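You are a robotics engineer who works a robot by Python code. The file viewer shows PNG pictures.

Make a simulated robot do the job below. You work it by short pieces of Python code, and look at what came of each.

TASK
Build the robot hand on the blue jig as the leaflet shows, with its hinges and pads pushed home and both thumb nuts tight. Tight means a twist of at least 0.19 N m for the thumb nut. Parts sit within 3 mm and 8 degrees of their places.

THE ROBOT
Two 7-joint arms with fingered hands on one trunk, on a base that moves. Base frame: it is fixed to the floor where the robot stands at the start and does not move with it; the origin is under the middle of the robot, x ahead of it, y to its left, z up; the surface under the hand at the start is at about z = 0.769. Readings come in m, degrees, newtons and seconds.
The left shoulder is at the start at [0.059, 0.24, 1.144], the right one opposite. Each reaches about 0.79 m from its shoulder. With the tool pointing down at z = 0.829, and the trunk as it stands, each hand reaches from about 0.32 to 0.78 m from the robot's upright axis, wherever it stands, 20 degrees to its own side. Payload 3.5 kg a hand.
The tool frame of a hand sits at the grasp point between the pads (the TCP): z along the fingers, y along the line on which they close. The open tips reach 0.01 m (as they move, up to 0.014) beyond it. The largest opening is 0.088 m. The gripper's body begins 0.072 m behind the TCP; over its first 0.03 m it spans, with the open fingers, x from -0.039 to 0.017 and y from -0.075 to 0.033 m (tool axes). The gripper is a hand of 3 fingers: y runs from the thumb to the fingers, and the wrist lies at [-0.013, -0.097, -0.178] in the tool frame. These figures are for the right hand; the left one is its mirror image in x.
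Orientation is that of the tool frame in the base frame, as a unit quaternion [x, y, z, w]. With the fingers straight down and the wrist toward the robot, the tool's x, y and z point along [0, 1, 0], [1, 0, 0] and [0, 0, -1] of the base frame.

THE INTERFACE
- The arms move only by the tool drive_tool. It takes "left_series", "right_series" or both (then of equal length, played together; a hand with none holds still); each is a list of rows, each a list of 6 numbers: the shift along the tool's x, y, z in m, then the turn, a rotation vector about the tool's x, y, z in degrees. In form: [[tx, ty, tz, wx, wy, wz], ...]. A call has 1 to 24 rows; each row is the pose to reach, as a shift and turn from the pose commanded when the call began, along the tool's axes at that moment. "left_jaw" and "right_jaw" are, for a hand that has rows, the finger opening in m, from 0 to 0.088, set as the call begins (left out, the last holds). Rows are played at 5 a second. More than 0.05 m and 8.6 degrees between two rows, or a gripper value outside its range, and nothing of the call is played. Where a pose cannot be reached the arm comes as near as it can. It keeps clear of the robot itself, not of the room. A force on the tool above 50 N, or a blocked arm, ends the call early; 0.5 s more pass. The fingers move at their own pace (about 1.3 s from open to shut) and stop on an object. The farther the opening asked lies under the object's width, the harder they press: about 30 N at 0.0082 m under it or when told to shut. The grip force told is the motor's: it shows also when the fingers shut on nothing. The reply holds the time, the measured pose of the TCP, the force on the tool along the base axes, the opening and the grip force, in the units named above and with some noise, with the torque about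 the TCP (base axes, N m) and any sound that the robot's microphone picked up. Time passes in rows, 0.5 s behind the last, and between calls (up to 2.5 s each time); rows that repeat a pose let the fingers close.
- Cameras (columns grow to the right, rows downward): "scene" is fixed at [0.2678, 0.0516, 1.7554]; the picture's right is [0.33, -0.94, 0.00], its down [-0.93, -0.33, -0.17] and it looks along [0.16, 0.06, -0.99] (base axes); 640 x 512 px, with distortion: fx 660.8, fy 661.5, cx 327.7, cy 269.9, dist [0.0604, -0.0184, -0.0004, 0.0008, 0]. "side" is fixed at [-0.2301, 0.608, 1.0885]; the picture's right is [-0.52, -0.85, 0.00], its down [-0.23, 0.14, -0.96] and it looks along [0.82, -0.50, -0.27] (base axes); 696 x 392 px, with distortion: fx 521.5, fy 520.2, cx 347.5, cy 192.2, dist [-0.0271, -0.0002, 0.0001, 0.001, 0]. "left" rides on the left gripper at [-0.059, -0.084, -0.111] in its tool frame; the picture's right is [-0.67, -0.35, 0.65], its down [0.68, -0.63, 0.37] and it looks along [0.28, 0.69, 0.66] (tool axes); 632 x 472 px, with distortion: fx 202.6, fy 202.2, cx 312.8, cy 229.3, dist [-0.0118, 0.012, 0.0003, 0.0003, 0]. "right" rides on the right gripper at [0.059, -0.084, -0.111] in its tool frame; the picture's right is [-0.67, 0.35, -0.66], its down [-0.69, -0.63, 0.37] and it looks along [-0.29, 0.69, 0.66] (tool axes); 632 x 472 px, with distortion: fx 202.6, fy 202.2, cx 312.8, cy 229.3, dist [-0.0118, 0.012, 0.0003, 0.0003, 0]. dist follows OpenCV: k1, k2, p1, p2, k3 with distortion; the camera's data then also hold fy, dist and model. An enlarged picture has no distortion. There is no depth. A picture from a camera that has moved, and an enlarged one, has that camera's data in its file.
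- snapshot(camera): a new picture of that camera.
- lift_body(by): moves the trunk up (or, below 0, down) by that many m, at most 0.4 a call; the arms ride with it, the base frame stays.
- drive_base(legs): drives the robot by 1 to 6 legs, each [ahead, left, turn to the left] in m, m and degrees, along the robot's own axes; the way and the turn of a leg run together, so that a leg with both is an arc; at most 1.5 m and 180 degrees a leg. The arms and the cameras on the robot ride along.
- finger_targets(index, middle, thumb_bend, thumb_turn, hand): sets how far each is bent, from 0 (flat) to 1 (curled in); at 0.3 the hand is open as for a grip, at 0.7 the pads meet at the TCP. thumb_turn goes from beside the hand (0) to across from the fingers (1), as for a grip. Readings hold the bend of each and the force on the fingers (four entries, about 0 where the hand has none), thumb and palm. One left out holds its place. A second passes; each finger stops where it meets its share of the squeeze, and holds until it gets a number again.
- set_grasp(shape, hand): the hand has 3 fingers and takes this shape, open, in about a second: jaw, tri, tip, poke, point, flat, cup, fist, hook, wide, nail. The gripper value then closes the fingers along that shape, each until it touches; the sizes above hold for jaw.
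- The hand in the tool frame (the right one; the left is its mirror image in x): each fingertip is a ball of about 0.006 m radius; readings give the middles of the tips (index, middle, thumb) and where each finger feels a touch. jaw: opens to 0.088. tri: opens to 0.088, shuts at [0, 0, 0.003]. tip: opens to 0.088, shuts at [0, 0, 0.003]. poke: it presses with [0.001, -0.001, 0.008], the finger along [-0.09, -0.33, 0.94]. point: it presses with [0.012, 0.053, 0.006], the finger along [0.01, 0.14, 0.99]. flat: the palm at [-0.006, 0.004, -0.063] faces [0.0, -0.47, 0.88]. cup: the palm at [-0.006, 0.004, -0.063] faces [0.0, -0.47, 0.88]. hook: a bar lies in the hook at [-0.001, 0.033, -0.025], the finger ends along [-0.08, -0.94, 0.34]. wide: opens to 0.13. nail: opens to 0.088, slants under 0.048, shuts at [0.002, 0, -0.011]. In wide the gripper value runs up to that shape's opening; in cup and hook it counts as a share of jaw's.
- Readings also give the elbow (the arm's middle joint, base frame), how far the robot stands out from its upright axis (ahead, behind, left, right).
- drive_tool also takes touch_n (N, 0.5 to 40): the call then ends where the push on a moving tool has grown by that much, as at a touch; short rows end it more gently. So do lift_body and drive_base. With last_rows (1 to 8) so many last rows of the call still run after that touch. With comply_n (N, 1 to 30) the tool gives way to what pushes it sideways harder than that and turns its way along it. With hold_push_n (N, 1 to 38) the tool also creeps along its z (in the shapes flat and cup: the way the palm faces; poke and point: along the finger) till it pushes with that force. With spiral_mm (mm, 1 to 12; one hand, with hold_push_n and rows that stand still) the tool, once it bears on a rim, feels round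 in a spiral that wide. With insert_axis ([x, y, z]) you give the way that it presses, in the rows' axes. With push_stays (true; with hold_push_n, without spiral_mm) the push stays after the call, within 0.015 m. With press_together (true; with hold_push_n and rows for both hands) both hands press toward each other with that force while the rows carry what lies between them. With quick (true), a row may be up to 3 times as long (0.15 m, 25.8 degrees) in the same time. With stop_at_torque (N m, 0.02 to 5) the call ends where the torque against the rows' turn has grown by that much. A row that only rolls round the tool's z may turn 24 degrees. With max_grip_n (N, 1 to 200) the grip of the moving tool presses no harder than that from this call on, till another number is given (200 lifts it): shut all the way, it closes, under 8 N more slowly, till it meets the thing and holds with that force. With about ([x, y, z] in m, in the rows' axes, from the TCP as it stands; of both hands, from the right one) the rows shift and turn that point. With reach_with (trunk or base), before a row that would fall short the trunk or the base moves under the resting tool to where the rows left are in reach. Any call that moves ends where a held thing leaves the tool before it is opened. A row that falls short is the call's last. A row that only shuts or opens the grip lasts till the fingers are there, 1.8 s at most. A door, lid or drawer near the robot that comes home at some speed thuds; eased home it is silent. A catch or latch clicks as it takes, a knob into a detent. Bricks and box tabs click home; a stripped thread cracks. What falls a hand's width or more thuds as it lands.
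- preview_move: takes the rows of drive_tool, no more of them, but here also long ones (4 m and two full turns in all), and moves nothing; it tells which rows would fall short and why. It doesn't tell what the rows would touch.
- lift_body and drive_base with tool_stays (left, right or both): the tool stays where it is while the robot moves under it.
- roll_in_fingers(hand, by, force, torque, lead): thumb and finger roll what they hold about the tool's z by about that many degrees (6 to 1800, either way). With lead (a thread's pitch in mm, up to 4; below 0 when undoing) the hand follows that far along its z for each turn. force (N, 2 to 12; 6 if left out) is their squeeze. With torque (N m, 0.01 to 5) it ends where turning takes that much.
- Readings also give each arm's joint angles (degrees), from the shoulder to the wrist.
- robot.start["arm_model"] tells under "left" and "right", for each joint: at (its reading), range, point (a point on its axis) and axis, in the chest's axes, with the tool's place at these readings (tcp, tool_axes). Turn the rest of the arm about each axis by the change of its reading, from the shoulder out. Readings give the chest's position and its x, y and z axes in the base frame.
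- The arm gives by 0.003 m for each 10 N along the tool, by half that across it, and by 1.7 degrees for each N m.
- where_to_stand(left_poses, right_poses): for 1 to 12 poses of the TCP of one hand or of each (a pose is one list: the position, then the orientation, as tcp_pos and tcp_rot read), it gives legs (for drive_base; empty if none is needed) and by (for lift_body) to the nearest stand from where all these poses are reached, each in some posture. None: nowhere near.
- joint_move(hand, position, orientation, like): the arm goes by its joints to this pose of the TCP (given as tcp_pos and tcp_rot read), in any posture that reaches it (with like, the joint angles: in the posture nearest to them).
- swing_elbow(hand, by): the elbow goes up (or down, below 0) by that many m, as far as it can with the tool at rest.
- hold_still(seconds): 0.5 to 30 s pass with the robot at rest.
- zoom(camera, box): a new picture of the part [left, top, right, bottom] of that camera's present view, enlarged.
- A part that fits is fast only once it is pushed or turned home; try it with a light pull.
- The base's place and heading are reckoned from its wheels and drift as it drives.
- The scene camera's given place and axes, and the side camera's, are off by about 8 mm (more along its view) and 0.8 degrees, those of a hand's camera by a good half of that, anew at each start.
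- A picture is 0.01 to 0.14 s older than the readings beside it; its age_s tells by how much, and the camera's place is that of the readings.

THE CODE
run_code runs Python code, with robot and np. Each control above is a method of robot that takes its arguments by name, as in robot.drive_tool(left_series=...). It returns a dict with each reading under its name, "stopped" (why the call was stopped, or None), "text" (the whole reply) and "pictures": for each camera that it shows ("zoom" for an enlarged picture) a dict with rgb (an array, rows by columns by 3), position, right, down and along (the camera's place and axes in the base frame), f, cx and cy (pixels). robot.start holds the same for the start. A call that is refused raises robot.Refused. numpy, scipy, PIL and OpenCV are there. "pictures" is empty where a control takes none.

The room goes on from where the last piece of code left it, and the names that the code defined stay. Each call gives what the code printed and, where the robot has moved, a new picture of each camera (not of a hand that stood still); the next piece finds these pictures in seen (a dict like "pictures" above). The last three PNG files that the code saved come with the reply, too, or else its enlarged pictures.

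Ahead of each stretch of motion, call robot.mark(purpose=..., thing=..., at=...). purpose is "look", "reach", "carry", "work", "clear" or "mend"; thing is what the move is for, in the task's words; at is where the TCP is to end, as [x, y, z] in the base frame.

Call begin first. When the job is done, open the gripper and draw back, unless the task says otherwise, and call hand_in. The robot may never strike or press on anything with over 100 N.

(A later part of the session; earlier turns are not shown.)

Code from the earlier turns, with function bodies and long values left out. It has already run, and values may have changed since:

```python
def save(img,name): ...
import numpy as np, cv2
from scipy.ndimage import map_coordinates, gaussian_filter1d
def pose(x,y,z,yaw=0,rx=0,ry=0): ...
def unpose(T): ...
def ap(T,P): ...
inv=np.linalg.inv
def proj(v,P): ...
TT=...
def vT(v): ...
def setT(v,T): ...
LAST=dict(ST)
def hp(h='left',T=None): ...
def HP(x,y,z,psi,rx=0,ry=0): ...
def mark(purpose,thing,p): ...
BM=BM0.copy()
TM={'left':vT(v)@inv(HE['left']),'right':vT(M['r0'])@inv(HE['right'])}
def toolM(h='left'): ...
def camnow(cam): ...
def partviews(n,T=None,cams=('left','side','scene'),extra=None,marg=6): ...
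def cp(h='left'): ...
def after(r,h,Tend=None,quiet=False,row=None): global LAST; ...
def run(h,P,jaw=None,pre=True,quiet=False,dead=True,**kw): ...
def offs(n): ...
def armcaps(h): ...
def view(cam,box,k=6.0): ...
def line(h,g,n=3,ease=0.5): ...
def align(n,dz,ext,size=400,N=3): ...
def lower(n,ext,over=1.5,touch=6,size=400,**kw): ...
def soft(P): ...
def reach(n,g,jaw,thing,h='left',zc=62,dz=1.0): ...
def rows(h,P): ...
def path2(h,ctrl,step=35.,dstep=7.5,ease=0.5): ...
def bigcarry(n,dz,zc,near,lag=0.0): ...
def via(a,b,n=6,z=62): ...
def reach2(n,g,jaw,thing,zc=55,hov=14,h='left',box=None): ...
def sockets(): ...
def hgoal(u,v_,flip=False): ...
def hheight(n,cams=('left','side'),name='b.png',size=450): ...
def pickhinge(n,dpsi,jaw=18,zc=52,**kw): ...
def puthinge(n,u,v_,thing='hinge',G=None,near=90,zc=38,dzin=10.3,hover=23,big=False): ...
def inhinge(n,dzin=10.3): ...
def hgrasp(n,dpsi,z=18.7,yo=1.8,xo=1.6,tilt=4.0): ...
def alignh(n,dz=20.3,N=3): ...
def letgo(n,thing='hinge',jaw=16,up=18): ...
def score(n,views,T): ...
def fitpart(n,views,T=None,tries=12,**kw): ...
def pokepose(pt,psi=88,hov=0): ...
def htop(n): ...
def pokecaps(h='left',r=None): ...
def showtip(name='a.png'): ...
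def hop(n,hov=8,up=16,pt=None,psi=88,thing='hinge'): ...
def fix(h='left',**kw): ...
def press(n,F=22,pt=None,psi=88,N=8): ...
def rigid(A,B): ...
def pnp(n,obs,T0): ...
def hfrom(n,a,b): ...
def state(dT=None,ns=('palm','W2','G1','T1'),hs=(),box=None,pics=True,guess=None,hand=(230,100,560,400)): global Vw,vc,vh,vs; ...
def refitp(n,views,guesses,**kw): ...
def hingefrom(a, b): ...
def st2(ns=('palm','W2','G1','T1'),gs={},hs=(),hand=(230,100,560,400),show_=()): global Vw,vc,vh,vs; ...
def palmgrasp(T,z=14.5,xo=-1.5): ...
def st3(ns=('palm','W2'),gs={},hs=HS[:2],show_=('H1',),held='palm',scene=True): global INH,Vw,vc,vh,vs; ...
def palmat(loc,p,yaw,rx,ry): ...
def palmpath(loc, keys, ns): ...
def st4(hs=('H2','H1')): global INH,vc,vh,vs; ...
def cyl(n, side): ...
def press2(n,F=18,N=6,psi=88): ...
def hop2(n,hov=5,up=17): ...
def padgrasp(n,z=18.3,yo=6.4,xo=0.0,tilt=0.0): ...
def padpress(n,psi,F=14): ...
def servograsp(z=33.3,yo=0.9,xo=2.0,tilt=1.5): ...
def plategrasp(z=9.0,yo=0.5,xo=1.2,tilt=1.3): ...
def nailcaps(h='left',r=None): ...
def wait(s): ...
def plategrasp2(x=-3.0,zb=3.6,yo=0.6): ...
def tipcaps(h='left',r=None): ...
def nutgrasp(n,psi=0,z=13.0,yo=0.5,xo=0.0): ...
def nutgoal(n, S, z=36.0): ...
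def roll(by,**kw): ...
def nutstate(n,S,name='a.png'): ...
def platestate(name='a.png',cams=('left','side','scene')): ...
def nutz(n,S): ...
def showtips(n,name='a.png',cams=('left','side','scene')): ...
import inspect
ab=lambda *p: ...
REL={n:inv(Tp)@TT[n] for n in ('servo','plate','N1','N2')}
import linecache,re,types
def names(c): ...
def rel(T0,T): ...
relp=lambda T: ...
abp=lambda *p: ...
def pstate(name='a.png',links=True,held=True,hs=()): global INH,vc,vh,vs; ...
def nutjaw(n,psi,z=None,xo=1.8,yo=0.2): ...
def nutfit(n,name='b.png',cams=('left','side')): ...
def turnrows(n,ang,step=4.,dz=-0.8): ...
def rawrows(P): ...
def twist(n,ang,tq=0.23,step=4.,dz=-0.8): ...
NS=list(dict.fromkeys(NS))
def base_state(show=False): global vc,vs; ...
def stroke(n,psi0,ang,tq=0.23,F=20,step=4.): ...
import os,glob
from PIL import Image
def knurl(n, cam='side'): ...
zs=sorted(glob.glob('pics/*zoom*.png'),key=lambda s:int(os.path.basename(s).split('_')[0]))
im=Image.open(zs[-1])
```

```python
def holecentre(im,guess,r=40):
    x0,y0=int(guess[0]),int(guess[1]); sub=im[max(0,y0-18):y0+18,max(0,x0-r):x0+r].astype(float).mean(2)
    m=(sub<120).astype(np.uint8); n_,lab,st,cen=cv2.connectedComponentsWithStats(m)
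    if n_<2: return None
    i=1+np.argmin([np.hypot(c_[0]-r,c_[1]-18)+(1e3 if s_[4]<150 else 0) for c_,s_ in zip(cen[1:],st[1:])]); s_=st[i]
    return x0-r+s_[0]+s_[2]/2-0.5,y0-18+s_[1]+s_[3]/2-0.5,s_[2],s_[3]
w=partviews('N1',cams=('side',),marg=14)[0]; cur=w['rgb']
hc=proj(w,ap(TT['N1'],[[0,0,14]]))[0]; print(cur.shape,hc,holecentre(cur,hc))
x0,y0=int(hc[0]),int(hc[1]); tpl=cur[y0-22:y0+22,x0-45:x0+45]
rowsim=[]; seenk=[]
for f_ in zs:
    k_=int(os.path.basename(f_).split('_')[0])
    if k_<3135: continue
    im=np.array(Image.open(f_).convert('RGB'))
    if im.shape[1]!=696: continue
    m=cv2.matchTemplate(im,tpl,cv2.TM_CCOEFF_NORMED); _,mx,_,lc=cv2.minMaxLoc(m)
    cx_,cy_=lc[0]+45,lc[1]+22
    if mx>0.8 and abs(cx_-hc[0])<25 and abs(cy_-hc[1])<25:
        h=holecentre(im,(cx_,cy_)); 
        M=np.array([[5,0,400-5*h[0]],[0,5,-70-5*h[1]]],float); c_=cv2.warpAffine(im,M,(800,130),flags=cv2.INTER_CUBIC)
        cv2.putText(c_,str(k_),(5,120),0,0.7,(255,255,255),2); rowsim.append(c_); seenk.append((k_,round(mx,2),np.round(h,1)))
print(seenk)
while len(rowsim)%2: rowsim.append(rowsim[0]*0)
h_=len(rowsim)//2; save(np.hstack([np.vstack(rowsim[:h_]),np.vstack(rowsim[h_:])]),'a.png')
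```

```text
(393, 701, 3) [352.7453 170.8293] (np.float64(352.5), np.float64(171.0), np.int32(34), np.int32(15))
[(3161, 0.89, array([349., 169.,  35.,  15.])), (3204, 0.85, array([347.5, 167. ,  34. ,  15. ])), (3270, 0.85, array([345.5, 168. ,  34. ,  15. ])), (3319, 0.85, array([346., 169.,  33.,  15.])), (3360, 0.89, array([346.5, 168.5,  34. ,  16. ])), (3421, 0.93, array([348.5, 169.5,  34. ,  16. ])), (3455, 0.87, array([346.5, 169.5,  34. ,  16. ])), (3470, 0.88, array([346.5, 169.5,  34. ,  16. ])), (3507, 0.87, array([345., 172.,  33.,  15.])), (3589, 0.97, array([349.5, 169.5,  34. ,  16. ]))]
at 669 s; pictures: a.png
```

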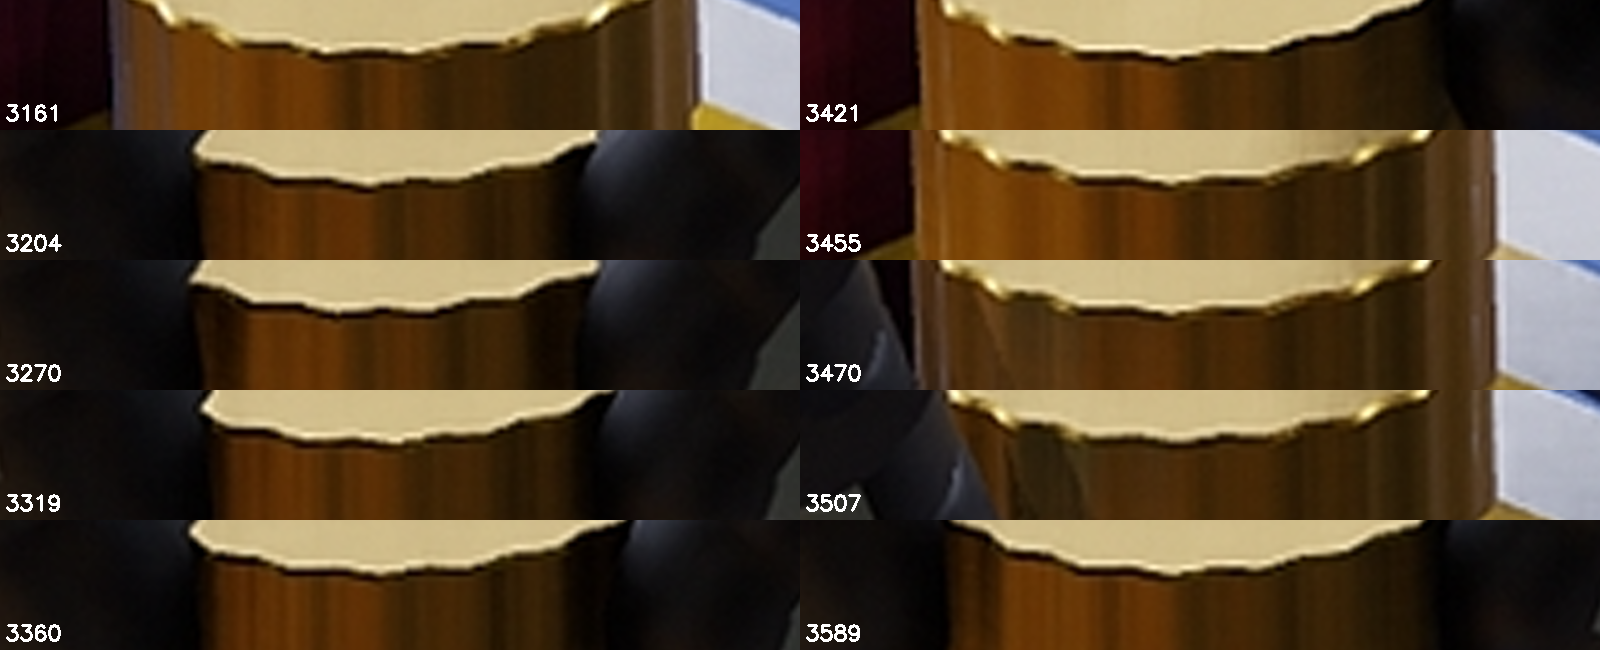

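```python
rowsim=[]; seenk=[]
tpl=cur[y0-12:y0+12,x0-24:x0+24]
for f_ in zs:
    k_=int(os.path.basename(f_).split('_')[0])
    if k_<3455: continue
    im=np.array(Image.open(f_).convert('RGB'))
    if im.shape[1]!=696: continue
    m=cv2.matchTemplate(im,tpl,cv2.TM_CCOEFF_NORMED); _,mx,_,lc=cv2.minMaxLoc(m)
    cx_,cy_=lc[0]+24,lc[1]+12
    if mx>0.8 and abs(cx_-hc[0])<30 and abs(cy_-hc[1])<30:
        h=holecentre(im,(cx_,cy_),25)
        M=np.array([[5,0,400-5*h[0]],[0,5,-70-5*h[1]]],float); c_=cv2.warpAffine(im,M,(800,130),flags=cv2.INTER_CUBIC)
        cv2.putText(c_,str(k_),(5,120),0,0.7,(255,255,255),2); c_[60:,375]=(0,255,0); rowsim.append(c_); seenk.append((k_,round(mx,2),np.round(h,1)))
print(seenk)
save(np.vstack(rowsim),'a.png')
```

```text
[(3455, 0.97, array([346.5, 169.5,  34. ,  16. ])), (3470, 0.96, array([346.5, 169.5,  34. ,  16. ])), (3488, 0.96, array([348., 170.,  33.,  15.])), (3507, 0.97, array([345., 172.,  33.,  15.])), (3533, 0.98, array([345.5, 170. ,  34. ,  15. ])), (3550, 0.98, array([345.5, 170. ,  34. ,  15. ])), (3570, 0.97, array([350., 170.,  35.,  15.])), (3589, 0.98, array([349.5, 169.5,  34. ,  16. ]))]
at 669 s; pictures: a.png
```

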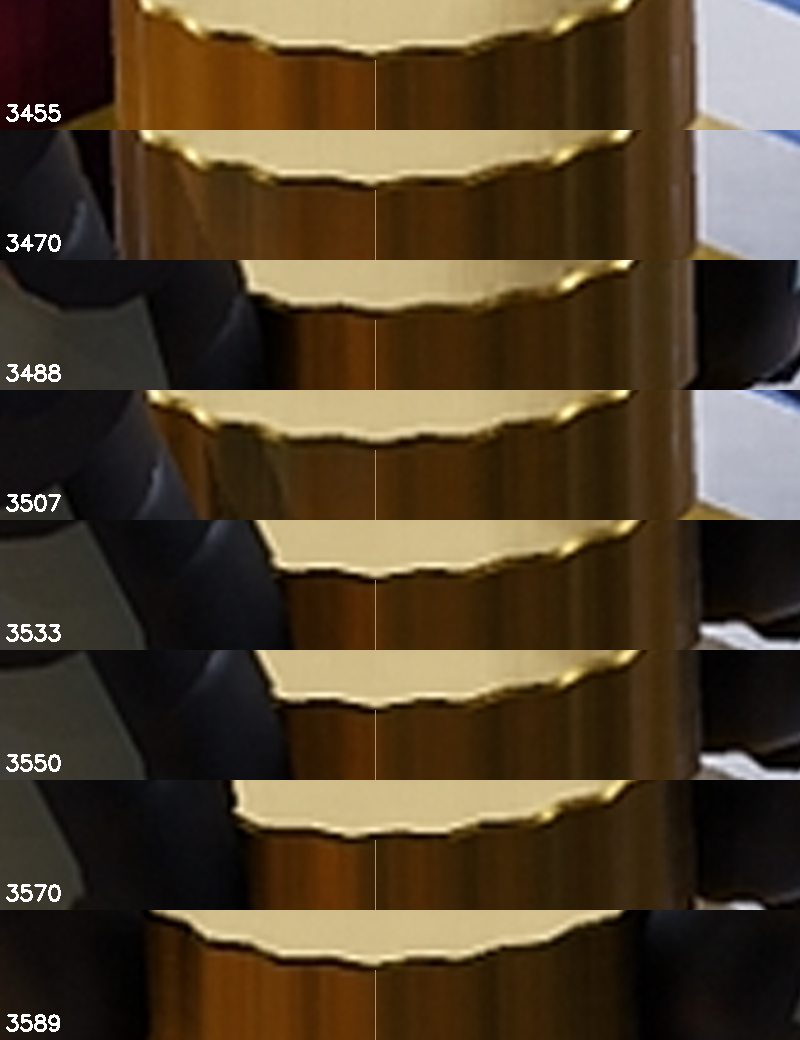

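```python
PH=[]
def phase(n):
    w=partviews(n,cams=('side',),marg=14)[0]; im=w['rgb']; hc=proj(w,ap(TT[n],[[0,0,14]]))[0]; h=holecentre(im,hc,25)
    s=5*np.linalg.norm(TT[n][:3,3]-w['pos'])/np.linalg.norm(TT['N1'][:3,3]-w['pos'])
    M=np.array([[s,0,400-s*h[0]],[0,s,-60-s*h[1]]],float); c_=cv2.warpAffine(im,M,(800,110),flags=cv2.INTER_CUBIC)
    c_[80:,400]=(0,255,0); cv2.putText(c_,'%.0f'%hp('left')[3],(5,100),0,0.7,(255,255,255),2); PH.append(c_)
    g_=c_.astype(float)[:,:,2]; xs=np.arange(235,566); ys=np.array([(g_[:,x]>80)[:80].sum() for x in xs],float); ys=gaussian_filter1d(ys,2)
    a=np.arcsin((xs-400)/292.); A=np.c_[np.ones_like(a),np.cos(a),np.sin(a),np.cos(18*a),np.sin(18*a)]; k=np.linalg.lstsq(A,ys,rcond=None)[0]
    return round(float((-np.degrees(np.arctan2(k[4],k[3]))/18)%20),1),round(float(np.hypot(k[3],k[4])),1)
def regrip(n,psi0,F,xo=-0.2,z=None,jaw=4):
    c=cp('left'); z=TT[n][2,3]+11.7 if z is None else z; g=nutjaw(n,psi0,z=z,xo=xo); N=int(np.ceil(abs(psi0-c[3])/7.5))
    P=[c]+[nutjaw(n,a,z=z,xo=xo) for a in np.linspace(c[3],psi0,N+1)[1:]]
    mark('work','thumb nut',g)
    r=run('left',P,jaw=32,quiet=True); base_state(); TT[n]=pose(*(TT['palm']@REL[n])[:2,3],TT[n][2,3],0)
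    q=ap(inv(toolM()),ap(TT[n],[0,0,9.5])); print('  nut in tool',q.round(2),'ff',r['left_finger forces'],'phase',phase(n))
    if r['stopped'] or np.linalg.norm(q-[xo,0.2,2.2])>2.4: return None
    g=nutjaw(n,psi0,z=z,xo=xo)
    r=run('left',[g]*5,jaw=jaw,max_grip_n=F,quiet=True); fix(ns=NS+['palm','servo'])
    print('  grip',r['left_grip_force'],'F',r['left_wrist_force'],'Tq',r['left_wrist_torque'],'tips',r['left_fingertips'],'nut in tool',ap(inv(toolM()),ap(TT[n],[0,0,9.5])).round(2)); return r
def steps(n,angs,goal=0.25,step=3.):
    for i,a in enumerate(angs):
        t0=LAST['left_wrist_torque'][2] if i else 0
        P=turnrows(n,a,step,-0.6 if i==0 else 0); rw=rawrows(P); mark('work','thumb nut',P[-1])
        r=robot.drive_tool(left_series=rw,stop_at_torque=max(0.07,goal+0.03-t0)); after(r,'left',HP(*P[-1]),True,rw[-1])
        print('  psi %.0f'%hp('left')[3],'T',r['left_wrist_torque'][2],'F',r['left_wrist_force'],'tips',(np.array(r['left_fingertips'])*1000).round(1).tolist(),'ff',r['left_finger forces'],'phase',phase(n),r['stopped'])
        if r['stopped'] or r['left_wrist_torque'][2]>=goal or r['left_fingertips'][2][0]<-0.004 or r['left_fingertips'][1][1]<0.0065 or np.linalg.norm(r['left_wrist_force'][:2])>8: return r,False
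    return r,True
print(phase('N1'))
TT['N1']=pose(*(TT['palm']@REL['N1'])[:2,3],28.5,0); print(unpose(TT['N1']))
r=regrip('N1',8,27)
if r is not None: r,ok=steps('N1',(21,9,9,9))
base_state(); vv=nutfit('N1'); save(np.vstack(PH),'a.png')
```

```text
(6.2, 2.1)
[-88.2829 -40.1071  28.5      0.       0.       0.    ]
palm [-88.01   0.17   3.26 -90.64   0.05   0.03] [0.89 0.93]
plate [-88.65  -0.14  23.69 -90.46  -0.15  -0.68] [0.7  0.83]
locate 1438 med 0.23 shift [-1.74  0.06 -0.07] rot [0.32 0.09 0.49]
  hand [-88.03 -41.    40.77   6.64  -0.19   0.14]  err [ 0.48 -1.06  0.57 -1.36 -0.19  0.14] chain err [ 0.25 -0.53  0.59 -0.27  0.22 -1.11]
  nut in tool [ 1.04 -0.22  2.41] ff [0.0, 0.0, 0.0, 0.0, 0.1, 0.0] phase (5.3, 2.6)
locate 1454 med 0.33 shift [-1.2  -1.17 -1.45] rot [-0.01 -0.33  0.2 ]
  hand [-88.45 -40.29  39.55   8.29   0.45  -0.08]  err [ 0.15 -0.47 -0.65  0.29  0.45 -0.08] chain err [ 0.23 -0.61 -0.31  0.27  0.07 -0.26]
  grip 19.0 F [-0.5, 0.7, -0.6] Tq [-0.02, 0.01, 0.0] tips [[-0.0047, 0.0132, 0.003], [0.0101, 0.0115, 0.0037], [0.0003, -0.016, 0.0019]] nut in tool [0.28 0.12 1.19]
  psi -13 T 0.06 F [-2.3, 0.4, 0.7] tips [[-4.9, 12.1, 2.7], [11.0, 9.4, 2.1], [-3.6, -14.2, 2.0]] ff [17.3, 11.1, 0.0, 0.0, 25.1, 0.1] phase (12.2, 5.3) None
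  psi -22 T 0.28 F [-5.1, 2.4, 0.8] tips [[-3.7, 12.0, 2.4], [11.0, 9.4, 2.1], [-4.6, -13.2, 1.8]] ff [16.8, 10.7, 0.0, 0.0, 29.2, 0.0] phase (16.6, 1.7) None
palm [-88.07   0.8    3.29 -90.96  -0.02   0.33] [0.88 0.92]
plate [-88.69   0.42  23.78 -90.91  -0.2   -0.34] [0.73 0.84]
locate 884 med 0.29 shift [-0.74 -0.63 -0.74] rot [-0.33 -0.28  0.15]
  hand [-88.74 -41.05  39.62 -21.15   0.33  -0.57]  err [-0.13 -0.98  0.48  0.64  0.09 -0.37] chain err [ 0.03 -1.37  0.4   0.19 -0.29  0.33]
N1 [-89.17 -39.66  28.83   0.42   0.08   0.67] [0.45 0.8 ]
  nut in tool [ 1.16 -0.81  1.29]
at 676 s; pictures: scene, left, side, b.png, a.png
```

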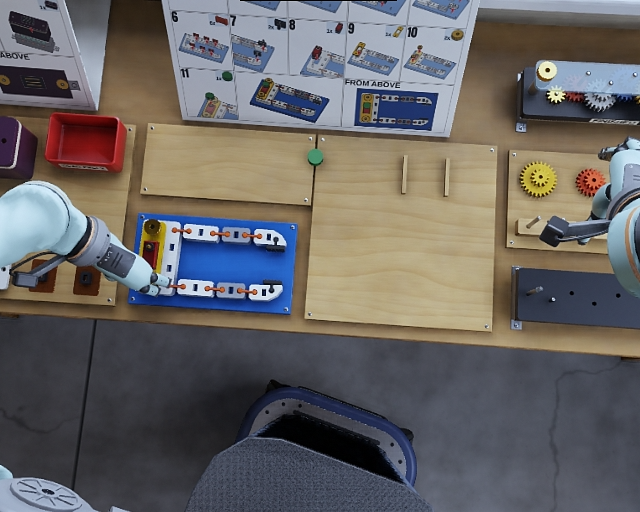

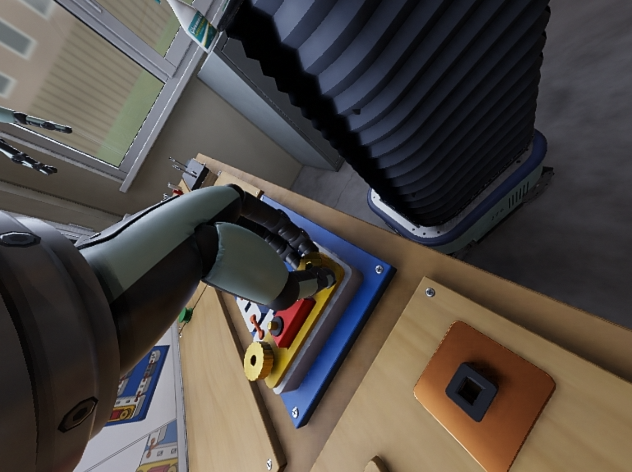

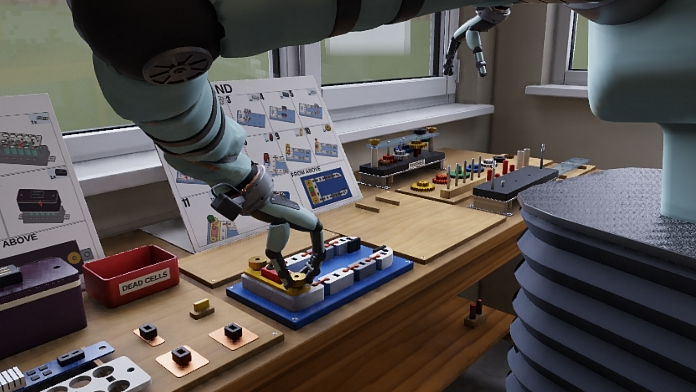

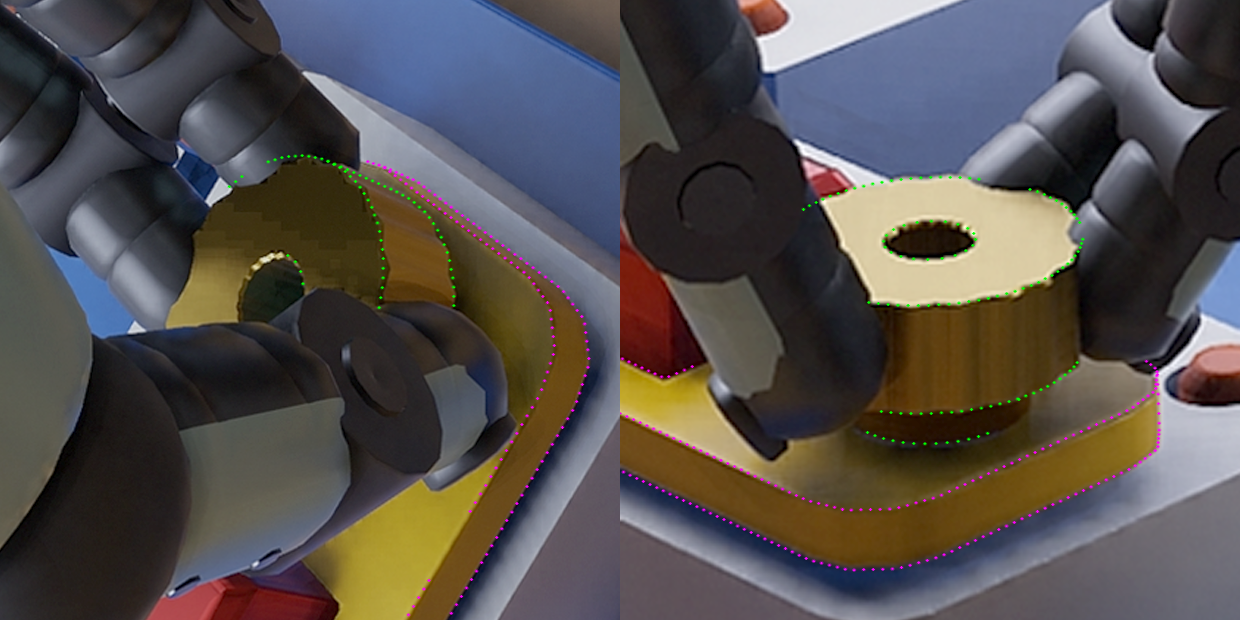

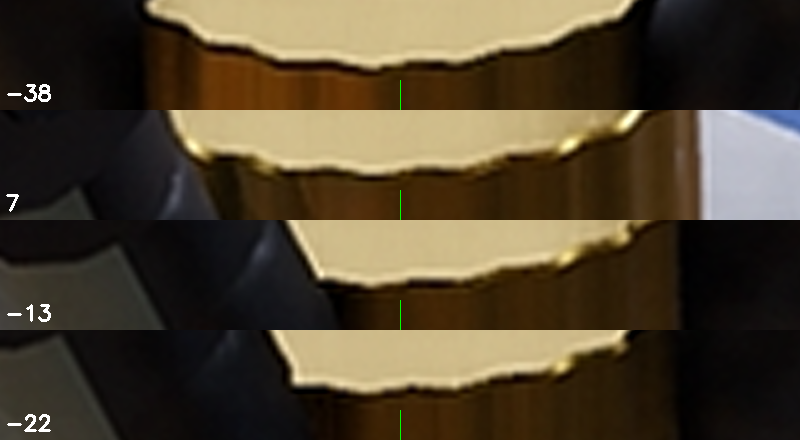

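```python
for i in range(4):
    r=wait(0.5); print(r['left_bend'])
    if r['left_fingertips'][2][0]<-0.0062: break
print(phase('N1')); save(np.vstack(PH),'a.png')
```

```text
t 676.8 stopped: None | hand [-88.74 -41.05  39.62 -21.15   0.33  -0.57] read [-89.1 -44.3  41.3 -21.3  -0.1  -0.4] w 0.0129 grip 27.4 F [-4.9, 1.8, 0.1] Tq [-0.02, 0.06, 0.28]
  tips [[-0.0037, 0.012, 0.0024], [0.011, 0.0094, 0.0021], [-0.0046, -0.0132, 0.0018]] ff [16.7, 11.4, 0.1, 0.1, 30.2, 0.0] q [9.8, 81.9, -32.7, 107.7, 132.1, -67.1, -71.0] elbow [0.0866, 0.5332, 1.1178]
  TEXT: ['stops so far: 1, the hardest at 58 N', 'left_mean force: [-5.02, 1.7, -0.07]', 'left_touch: [[-0.0037, 0.0095, 0.0036], [0.0081, 0.0074, 0.0014], [-0.0035, -0.0116, 0.0019]]']
[0.65, 0.68, 0.61, 0.99]
t 677.3 stopped: None | hand [-88.74 -41.05  39.62 -21.15   0.33  -0.57] read [-88.9 -44.3  42.2 -21.3  -0.1  -0.4] w 0.0129 grip 27.3 F [-8.1, 2.1, 1.1] Tq [0.0, 0.01, 0.21]
  tips [[-0.0045, 0.012, 0.0028], [0.0102, 0.0116, 0.0031], [-0.0022, -0.0149, 0.0018]] ff [14.9, 13.9, 0.0, 0.0, 31.7, 0.0] q [9.7, 82.0, -32.7, 107.7, 132.2, -67.0, -71.0] elbow [0.0866, 0.5328, 1.1173]
  TEXT: ['stops so far: 1, the hardest at 58 N', 'left_mean force: [-6.06, 2.02, 0.42]', 'left_touch: [[-0.0029, 0.0091, 0.0029], [0.0074, 0.0083, 0.0033], [-0.0001, -0.0133, 0.002]]']
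[0.66, 0.66, 0.6, 1.0]
t 677.8 stopped: None | hand [-88.74 -41.05  39.62 -21.15   0.33  -0.57] read [-89.2 -44.6  42.  -21.3  -0.1  -0.4] w 0.0129 grip 27.2 F [-9.1, 1.5, 2.2] Tq [0.04, -0.01, 0.28]
  tips [[-0.0051, 0.0109, 0.0031], [0.008, 0.0109, 0.0029], [-0.001, -0.0151, 0.0017]] ff [15.2, 14.1, 0.0, 0.1, 32.0, 0.0] q [9.7, 81.9, -32.7, 107.6, 132.2, -67.1, -71.0] elbow [0.0866, 0.5328, 1.1173]
  TEXT: ['stops so far: 1, the hardest at 58 N', 'left_mean force: [-8.59, 2.02, 1.66]', 'left_touch: [[-0.0043, 0.0086, 0.0033], [0.0077, 0.0083, 0.003], [0.0, -0.0132, 0.0019]]']
[0.66, 0.66, 0.6, 1.0]
t 678.4 stopped: None | hand [-88.74 -41.05  39.62 -21.15   0.33  -0.57] read [-89.2 -44.6  42.  -21.3  -0.1  -0.4] w 0.0129 grip 26.7 F [-8.9, 1.9, 1.5] Tq [-0.02, 0.01, 0.26]
  tips [[-0.0051, 0.0109, 0.0031], [0.008, 0.0109, 0.0029], [-0.001, -0.0151, 0.0017]] ff [15.1, 14.0, 0.0, 0.1, 32.0, 0.1] q [9.7, 81.9, -32.7, 107.6, 132.2, -67.1, -71.0] elbow [0.0866, 0.5328, 1.1173]
  TEXT: ['stops so far: 1, the hardest at 58 N', 'left_mean force: [-9.13, 1.68, 2.41]', 'left_touch: [[-0.0043, 0.0092, 0.0029], [0.0082, 0.0085, 0.0032], [-0.0001, -0.0132, 0.0019]]']
[0.66, 0.66, 0.6, 1.0]
(1.4, 1.7)
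at 678 s; pictures: scene, side, a.png
```

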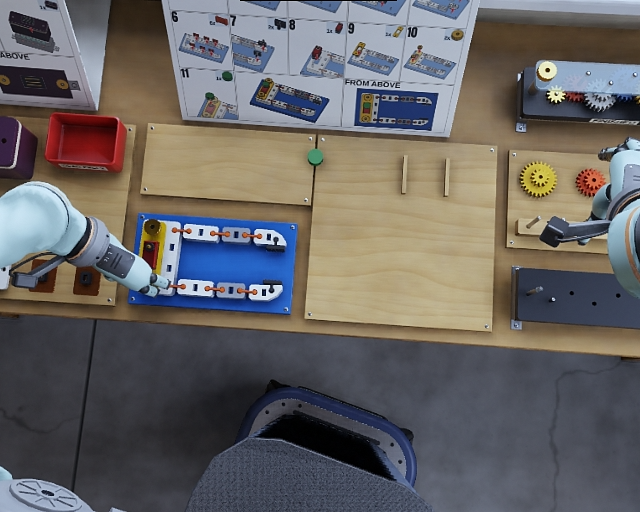

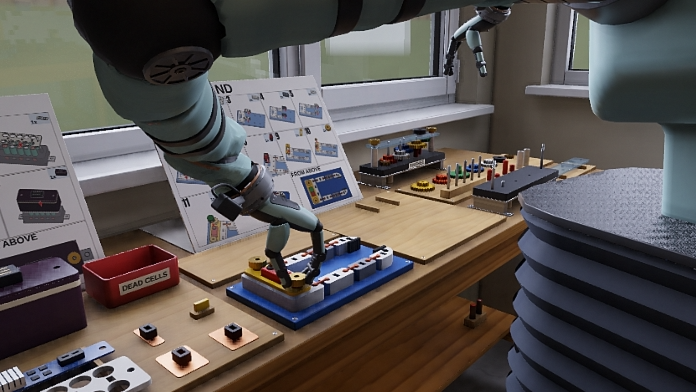

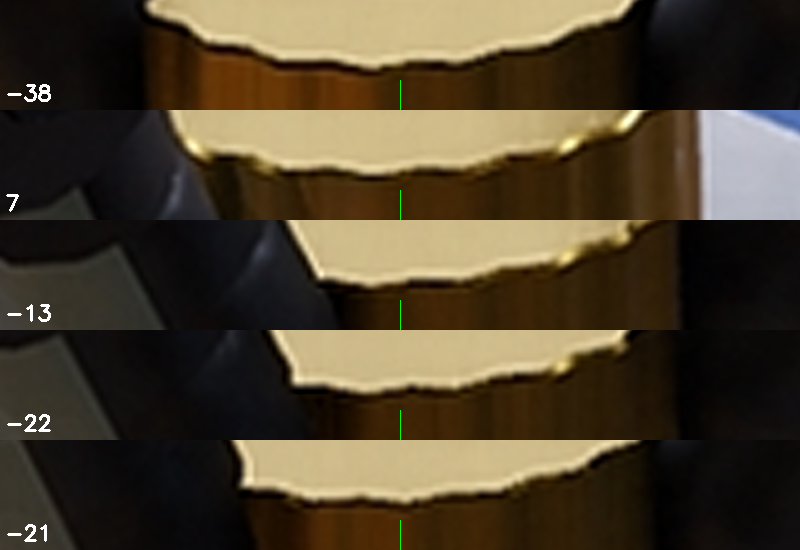

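```python
base_state()
def nudge(n,ang,dx=0.,dy=0.,dz=0.,N=3,hold=3,tq=0.1):
    P=turnrows(n,ang,ang/N+1e-6,0); X,Y=HP(*cp('left'))[:3,0],HP(*cp('left'))[:3,1]
    P=[np.r_[p[:3]+(dx*X+dy*Y+[0,0,dz])*(i+1)/len(P),p[3:]] for i,p in enumerate(P)]; P+=[P[-1]]*hold
    rw=rawrows(P); mark('work','thumb nut',P[-1])
    r=robot.drive_tool(left_series=rw,stop_at_torque=tq); after(r,'left',HP(*P[-1]),True,rw[-1]); tell(n,r); return r
def tell(n,r):
    F=inv(BM)[:3,:3]@np.array(r.get('left_mean force',r['left_wrist_force'])); Ft=toolM()[:3,:3].T@F
    print('  t',r['time'],'psi %.0f'%hp('left')[3],'T',r['left_wrist_torque'][2],'F tool',Ft.round(1),'tips',(np.array(r['left_fingertips'])*1000).round(1).tolist(),'ff',r['left_finger forces'],'phase',phase(n),r['stopped'],[l for l in r['text'].split('\n') if 'sound' in l or 'crack' in l or 'click' in l]); return Ft
def sample(n,k=2):
    for i in range(k):
        r=robot.hold_still(seconds=0.5); after(r,'left',TM['left'].copy(),True,[0]*6); tell(n,r)
PH=PH[-1:]
r=nudge('N1',5,dx=-1.5); sample('N1',2)
base_state(); vv=nutfit('N1'); save(np.vstack(PH),'a.png')
```

```text
palm [-88.06   0.83   3.29 -91.    -0.05   0.31] [0.88 0.93]
plate [-88.68   0.45  23.79 -90.96  -0.21  -0.43] [0.72 0.85]
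locate 807 med 0.26 shift [-0.92 -0.82 -1.29] rot [-0.33 -0.26  0.17]
  hand [-89.23 -41.89  39.6  -21.05   0.32  -0.56]  err [-0.49 -0.84 -0.02  0.11 -0.    0.02] chain err [-0.47 -2.04  0.33  0.16 -0.23  0.39]
  t 680.0 psi -26 T -0.05 F tool [-16.5   0.5  -1. ] tips [[-7.4, 5.1, 1.8], [8.2, 14.1, 3.9], [-4.0, -9.2, 1.2]] ff [12.0, 12.6, 0.1, 0.0, 21.1, 0.0] phase (9.7, 3.7) None []
  t 680.6 psi -26 T -0.02 F tool [-13.    0.1  -1.2] tips [[-9.3, 3.9, 0.4], [8.2, 14.1, 3.9], [-4.0, -9.2, 1.2]] ff [9.4, 12.7, 0.0, 0.0, 22.5, 0.0] phase (13.3, 0.8) None []
  t 681.1 psi -26 T 0.03 F tool [-12.8  -0.3  -1.5] tips [[-8.6, 3.1, 0.2], [7.7, 15.1, 4.1], [-3.0, -9.9, -0.2]] ff [8.8, 13.2, 0.0, 0.1, 23.6, 0.0] phase (13.5, 0.9) None []
palm [-88.47   0.96   2.97 -90.56  -0.17   1.78] [0.32 0.91]
plate [-88.44   0.61  23.24 -90.56  -0.2   -0.44] [0.35 0.92]
locate 945 med 0.56 shift [-4.36  0.38 -4.02] rot [ 0.37 -1.05  0.39]
  hand [-91.74 -44.07  37.76 -26.91   0.05  -1.29]  err [-1.9  -1.11 -1.83 -0.83 -0.23 -0.71] chain err [-2.15 -2.61 -1.55 -0.08 -0.91 -0.53]
N1 [-88.4  -39.36  29.99   0.33  -2.62  -1.32] [0.33 0.57]
  nut in tool [ 6.02  0.49 -1.64]
at 681 s; pictures: scene, left, side, b.png, a.png
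```

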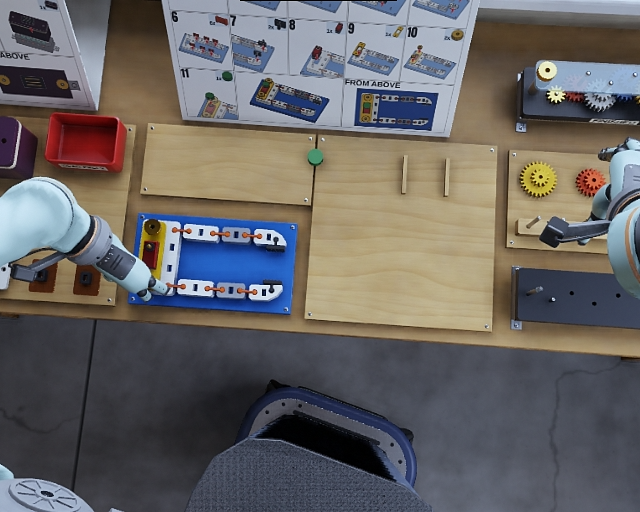

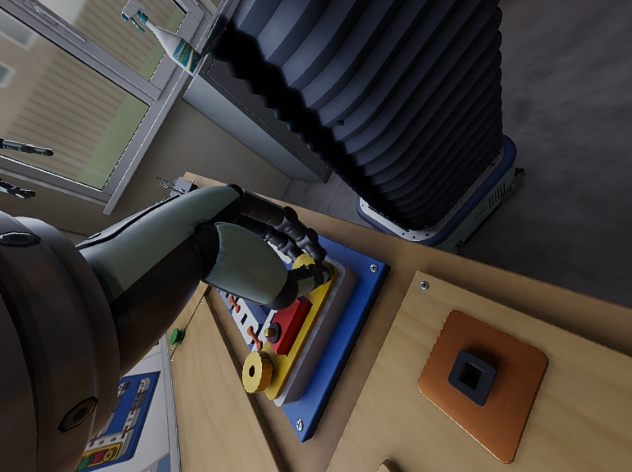

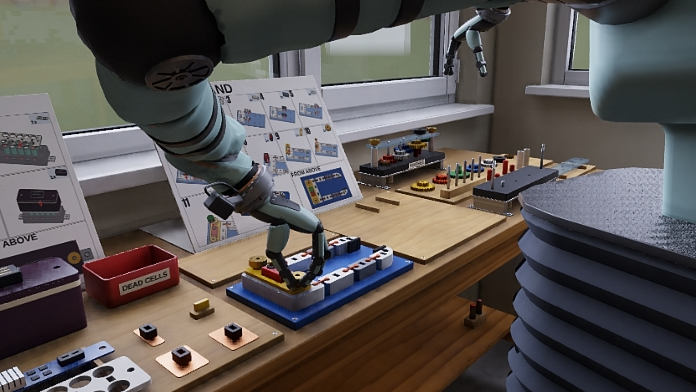

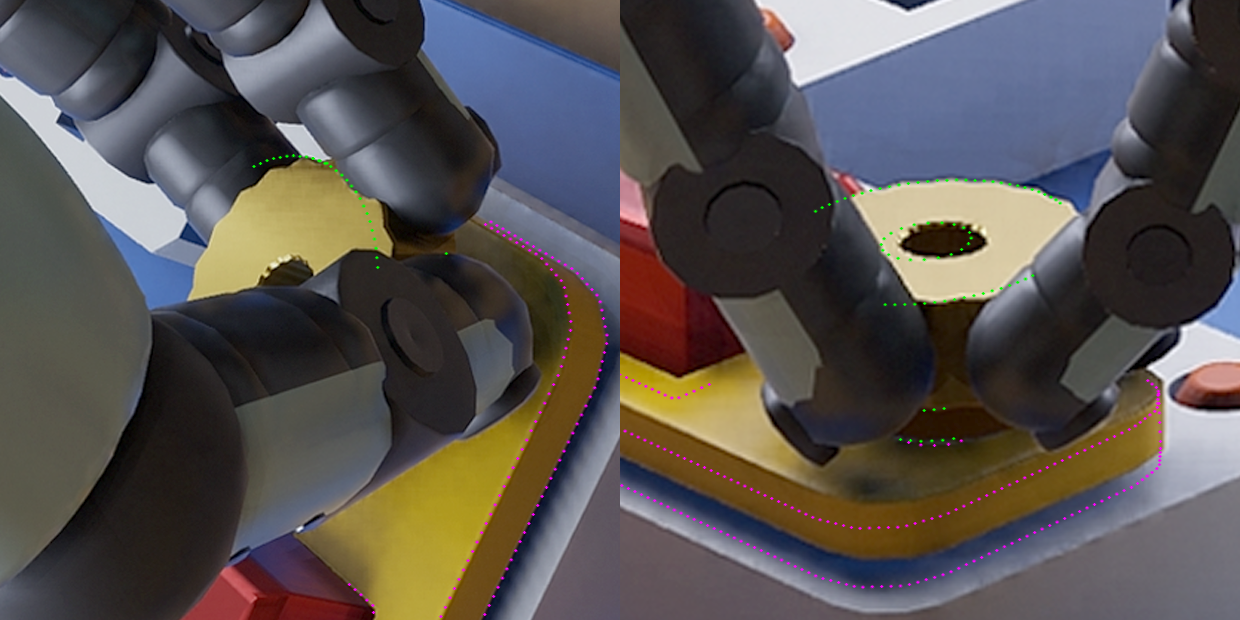

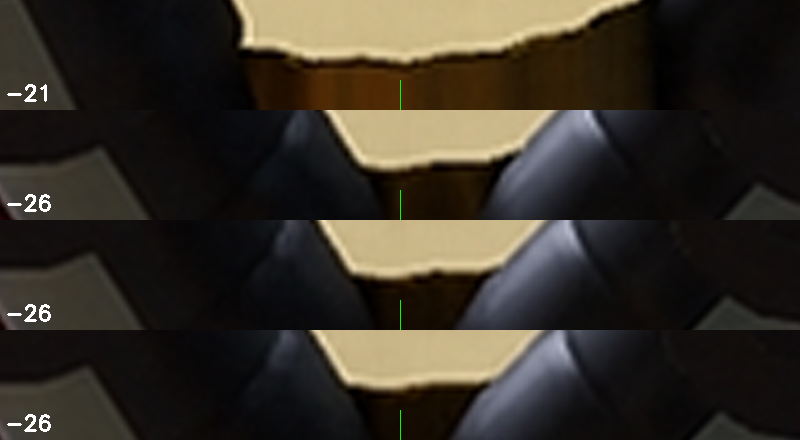

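```python
mark('mend','thumb nut',cp('left'))
r=robot.drive_tool(left_series=[[0]*6]*2,left_jaw=0.034); after(r,'left',None,row=[0]*6)
TT['palm']=pose(-88,0.5,3.2,-90.7); TT['plate']=pose(-88.6,0.2,23.7,-90.6)
base_state(); TT['N1']=pose(*(TT['palm']@REL['N1'])[:2,3],28.5,0); vv=nutfit('N1'); print(phase('N1')); save(np.vstack(PH),'a.png')
```

```text
t 683.9 stopped: None | hand [-91.47 -43.11  37.26 -26.91   0.05  -1.29] read [-90.  -46.9  40.5 -26.8  -0.3  -0.2] w 0.0346 grip 0.1 F [0.3, 0.0, -0.2] Tq [-0.01, -0.01, 0.0]
  tips [[-0.0052, 0.0234, 0.0038], [0.0087, 0.023, 0.0029], [0.0002, -0.0239, 0.0019]] ff [0.0, 0.0, 0.0, 0.0, 0.0, 0.0] q [11.7, 81.2, -33.8, 106.8, 133.2, -72.1, -72.9] elbow [0.0902, 0.5337, 1.1134]
  TEXT: ["left joints allow a turn about the tool's z of: [180.0, -50.0]", 'stops so far: 1, the hardest at 58 N', 'left_mean force: [-7.63, 5.62, 4.85]']
palm [-88.16   0.12   3.27 -89.97   0.03   0.01] [0.88 0.91]
plate [-88.81  -0.34  23.74 -89.87  -0.1   -0.87] [0.7  0.84]
locate 816 med 0.24 shift [-1.4  -0.29 -0.06] rot [-0.14 -0.18  0.18]
  hand [-91.31 -44.01  38.9  -26.76  -0.06  -0.27]  err [ 0.16 -0.9   1.65  0.15 -0.1   1.02] chain err [ 0.16 -0.9   1.65 -0.1   1.02  0.15]
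N1 [-88.44 -40.26  28.55   3.34  -0.17  -0.01] [0.52 0.75]
  nut in tool [4.66 0.86 0.87]
(6.0, 2.0)
at 684 s; pictures: scene, left, side, b.png, a.png
```

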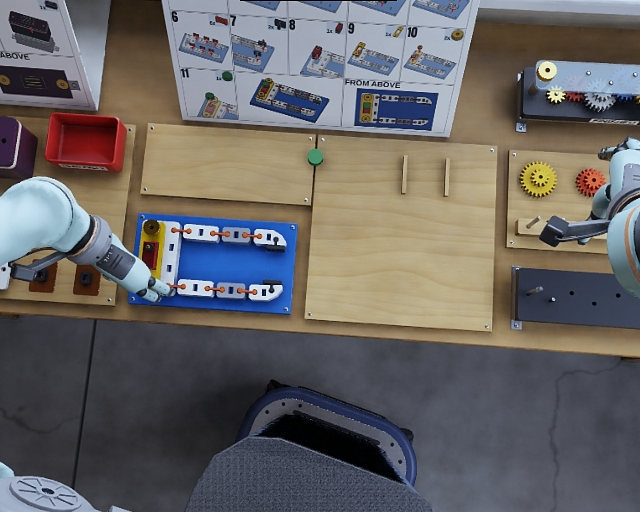

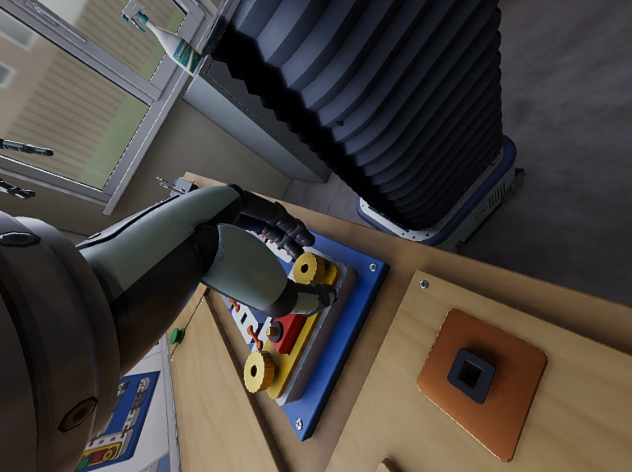

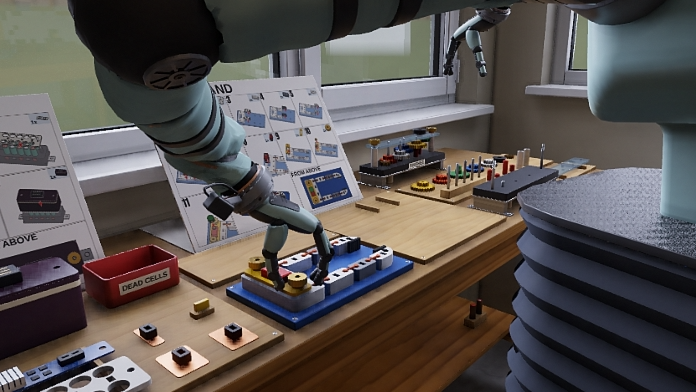

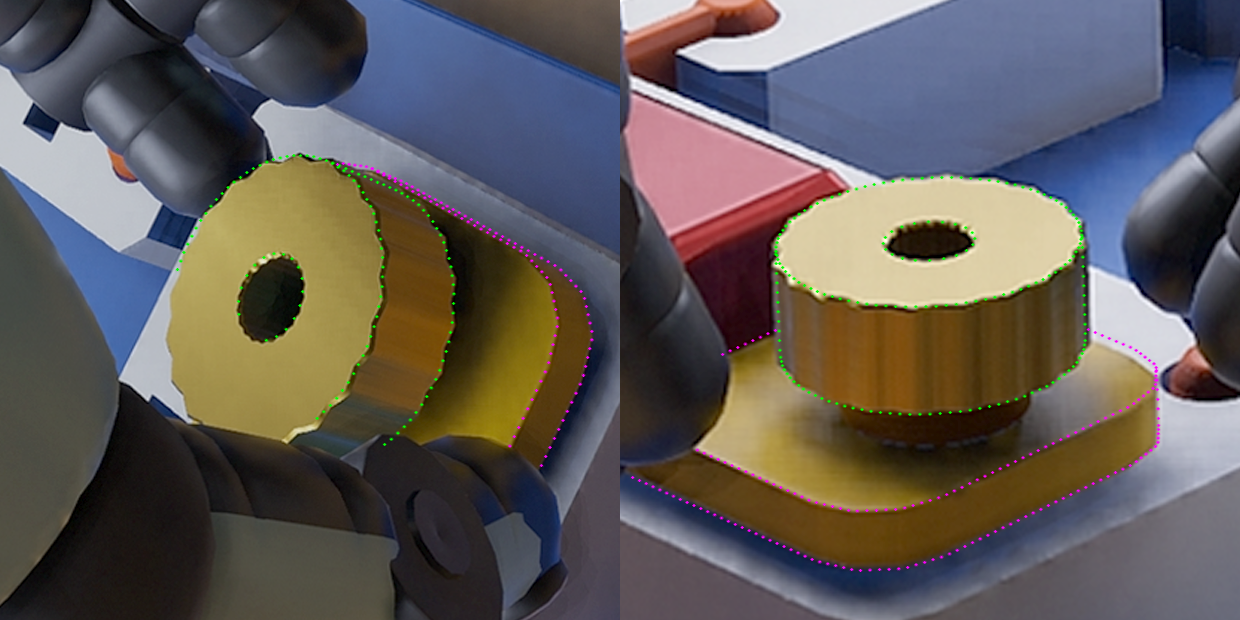

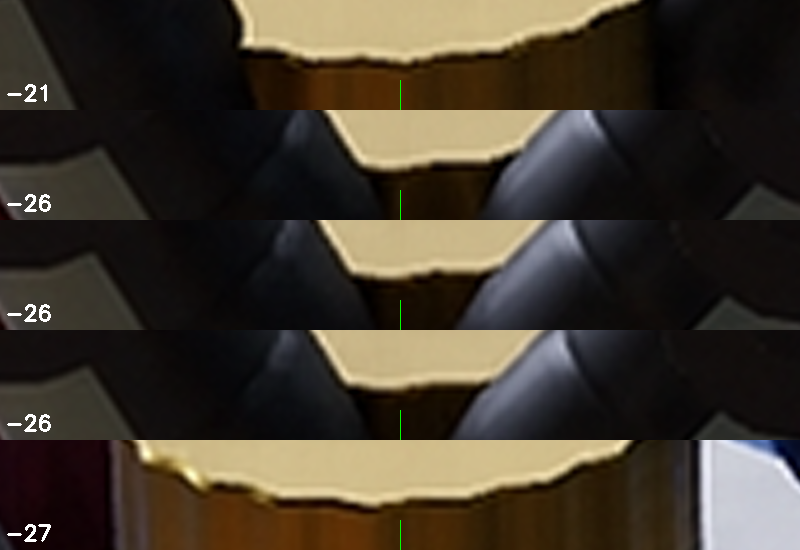

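```python
zs=sorted(glob.glob('pics/*zoom*.png'),key=lambda s:int(os.path.basename(s).split('_')[0]))
def hole2(im,g):
    # bore centre from its outline in a wide window
    x0,y0=int(round(g[0])),int(round(g[1])); sub=cv2.resize(im[y0-16:y0+17,x0-32:x0+33],None,fx=4,fy=4,interpolation=cv2.INTER_CUBIC).astype(float)[:,:,2]
    m=(sub<85).astype(np.uint8); n_,lab,st,cen=cv2.connectedComponentsWithStats(m)
    i=1+np.argmin([np.hypot(c_[0]-130,c_[1]-66)+(1e3 if s_[4]<2000 else 0) for c_,s_ in zip(cen[1:],st[1:])])
    return x0-32+(cen[i][0]+0.5)/4-0.5,y0-16+(cen[i][1]+0.5)/4-0.5,st[i][2]/4,st[i][3]/4
tpl=cur[y0-12:y0+12,x0-24:x0+24]; rowsim=[]; out=[]; lastk=None
for f_ in zs:
    k_=int(os.path.basename(f_).split('_')[0])
    if k_<3135: continue
    im=np.array(Image.open(f_).convert('RGB'))
    if im.shape[1]!=696: continue
    m=cv2.matchTemplate(im,tpl,cv2.TM_CCOEFF_NORMED); _,mx,_,lc=cv2.minMaxLoc(m); cx_,cy_=lc[0]+24,lc[1]+12
    if mx>0.85 and abs(cx_-hc[0])<30 and abs(cy_-hc[1])<30:
        h=hole2(im,(cx_,cy_))
        M=np.array([[4,0,250-4*h[0]],[0,4,35-4*h[1]]],float); c_=cv2.warpAffine(im,M,(500,165),flags=cv2.INTER_CUBIC)
        cv2.putText(c_,str(k_),(5,158),0,0.7,(255,255,255),2); c_[140:,250]=(0,255,0); c_[140:,230]=(255,0,0); c_[:20,250]=(0,255,0); rowsim.append(c_); out.append((k_,np.round(h,1).tolist()))
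print(out)
while len(rowsim)%4: rowsim.append(rowsim[0]*0)
h_=len(rowsim)//4; save(np.hstack([np.vstack(rowsim[i*h_:(i+1)*h_]) for i in range(4)]),'a.png')
```

```text
[(3161, [349.3, 169.0, 35.0, 15.2]), (3204, [348.0, 167.5, 33.8, 14.8]), (3270, [345.7, 167.9, 34.0, 15.2]), (3319, [346.0, 169.0, 33.8, 15.0]), (3360, [346.8, 168.7, 34.0, 15.2]), (3402, [349.9, 169.2, 34.0, 15.5]), (3421, [349.3, 169.6, 33.8, 15.8]), (3455, [346.4, 169.4, 34.0, 15.5]), (3470, [346.5, 169.4, 34.2, 15.5]), (3488, [348.1, 170.1, 33.5, 14.8]), (3507, [345.3, 171.8, 33.5, 15.0]), (3533, [345.8, 170.2, 34.2, 15.2]), (3550, [345.8, 170.2, 34.2, 15.2]), (3570, [349.7, 170.2, 34.8, 15.2]), (3589, [349.9, 169.5, 34.0, 15.2]), (3591, [349.9, 169.5, 34.0, 15.2]), (3592, [349.9, 169.5, 34.0, 15.5]), (3609, [348.9, 169.9, 34.2, 15.2]), (3623, [346.2, 168.9, 34.2, 15.2]), (3625, [346.0, 168.4, 34.5, 15.0]), (3641, [346.1, 168.4, 34.5, 15.0]), (3647, [345.9, 168.4, 34.8, 14.8]), (3664, [349.2, 162.3, 33.8, 14.5]), (3666, [349.9, 161.7, 33.8, 14.2]), (3668, [350.3, 161.1, 33.8, 14.8]), (3684, [350.2, 164.6, 33.2, 14.0]), (3702, [350.1, 169.5, 33.8, 15.2]), (3703, [350.1, 169.5, 33.8, 15.2])]
at 684 s; pictures: a.png
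```

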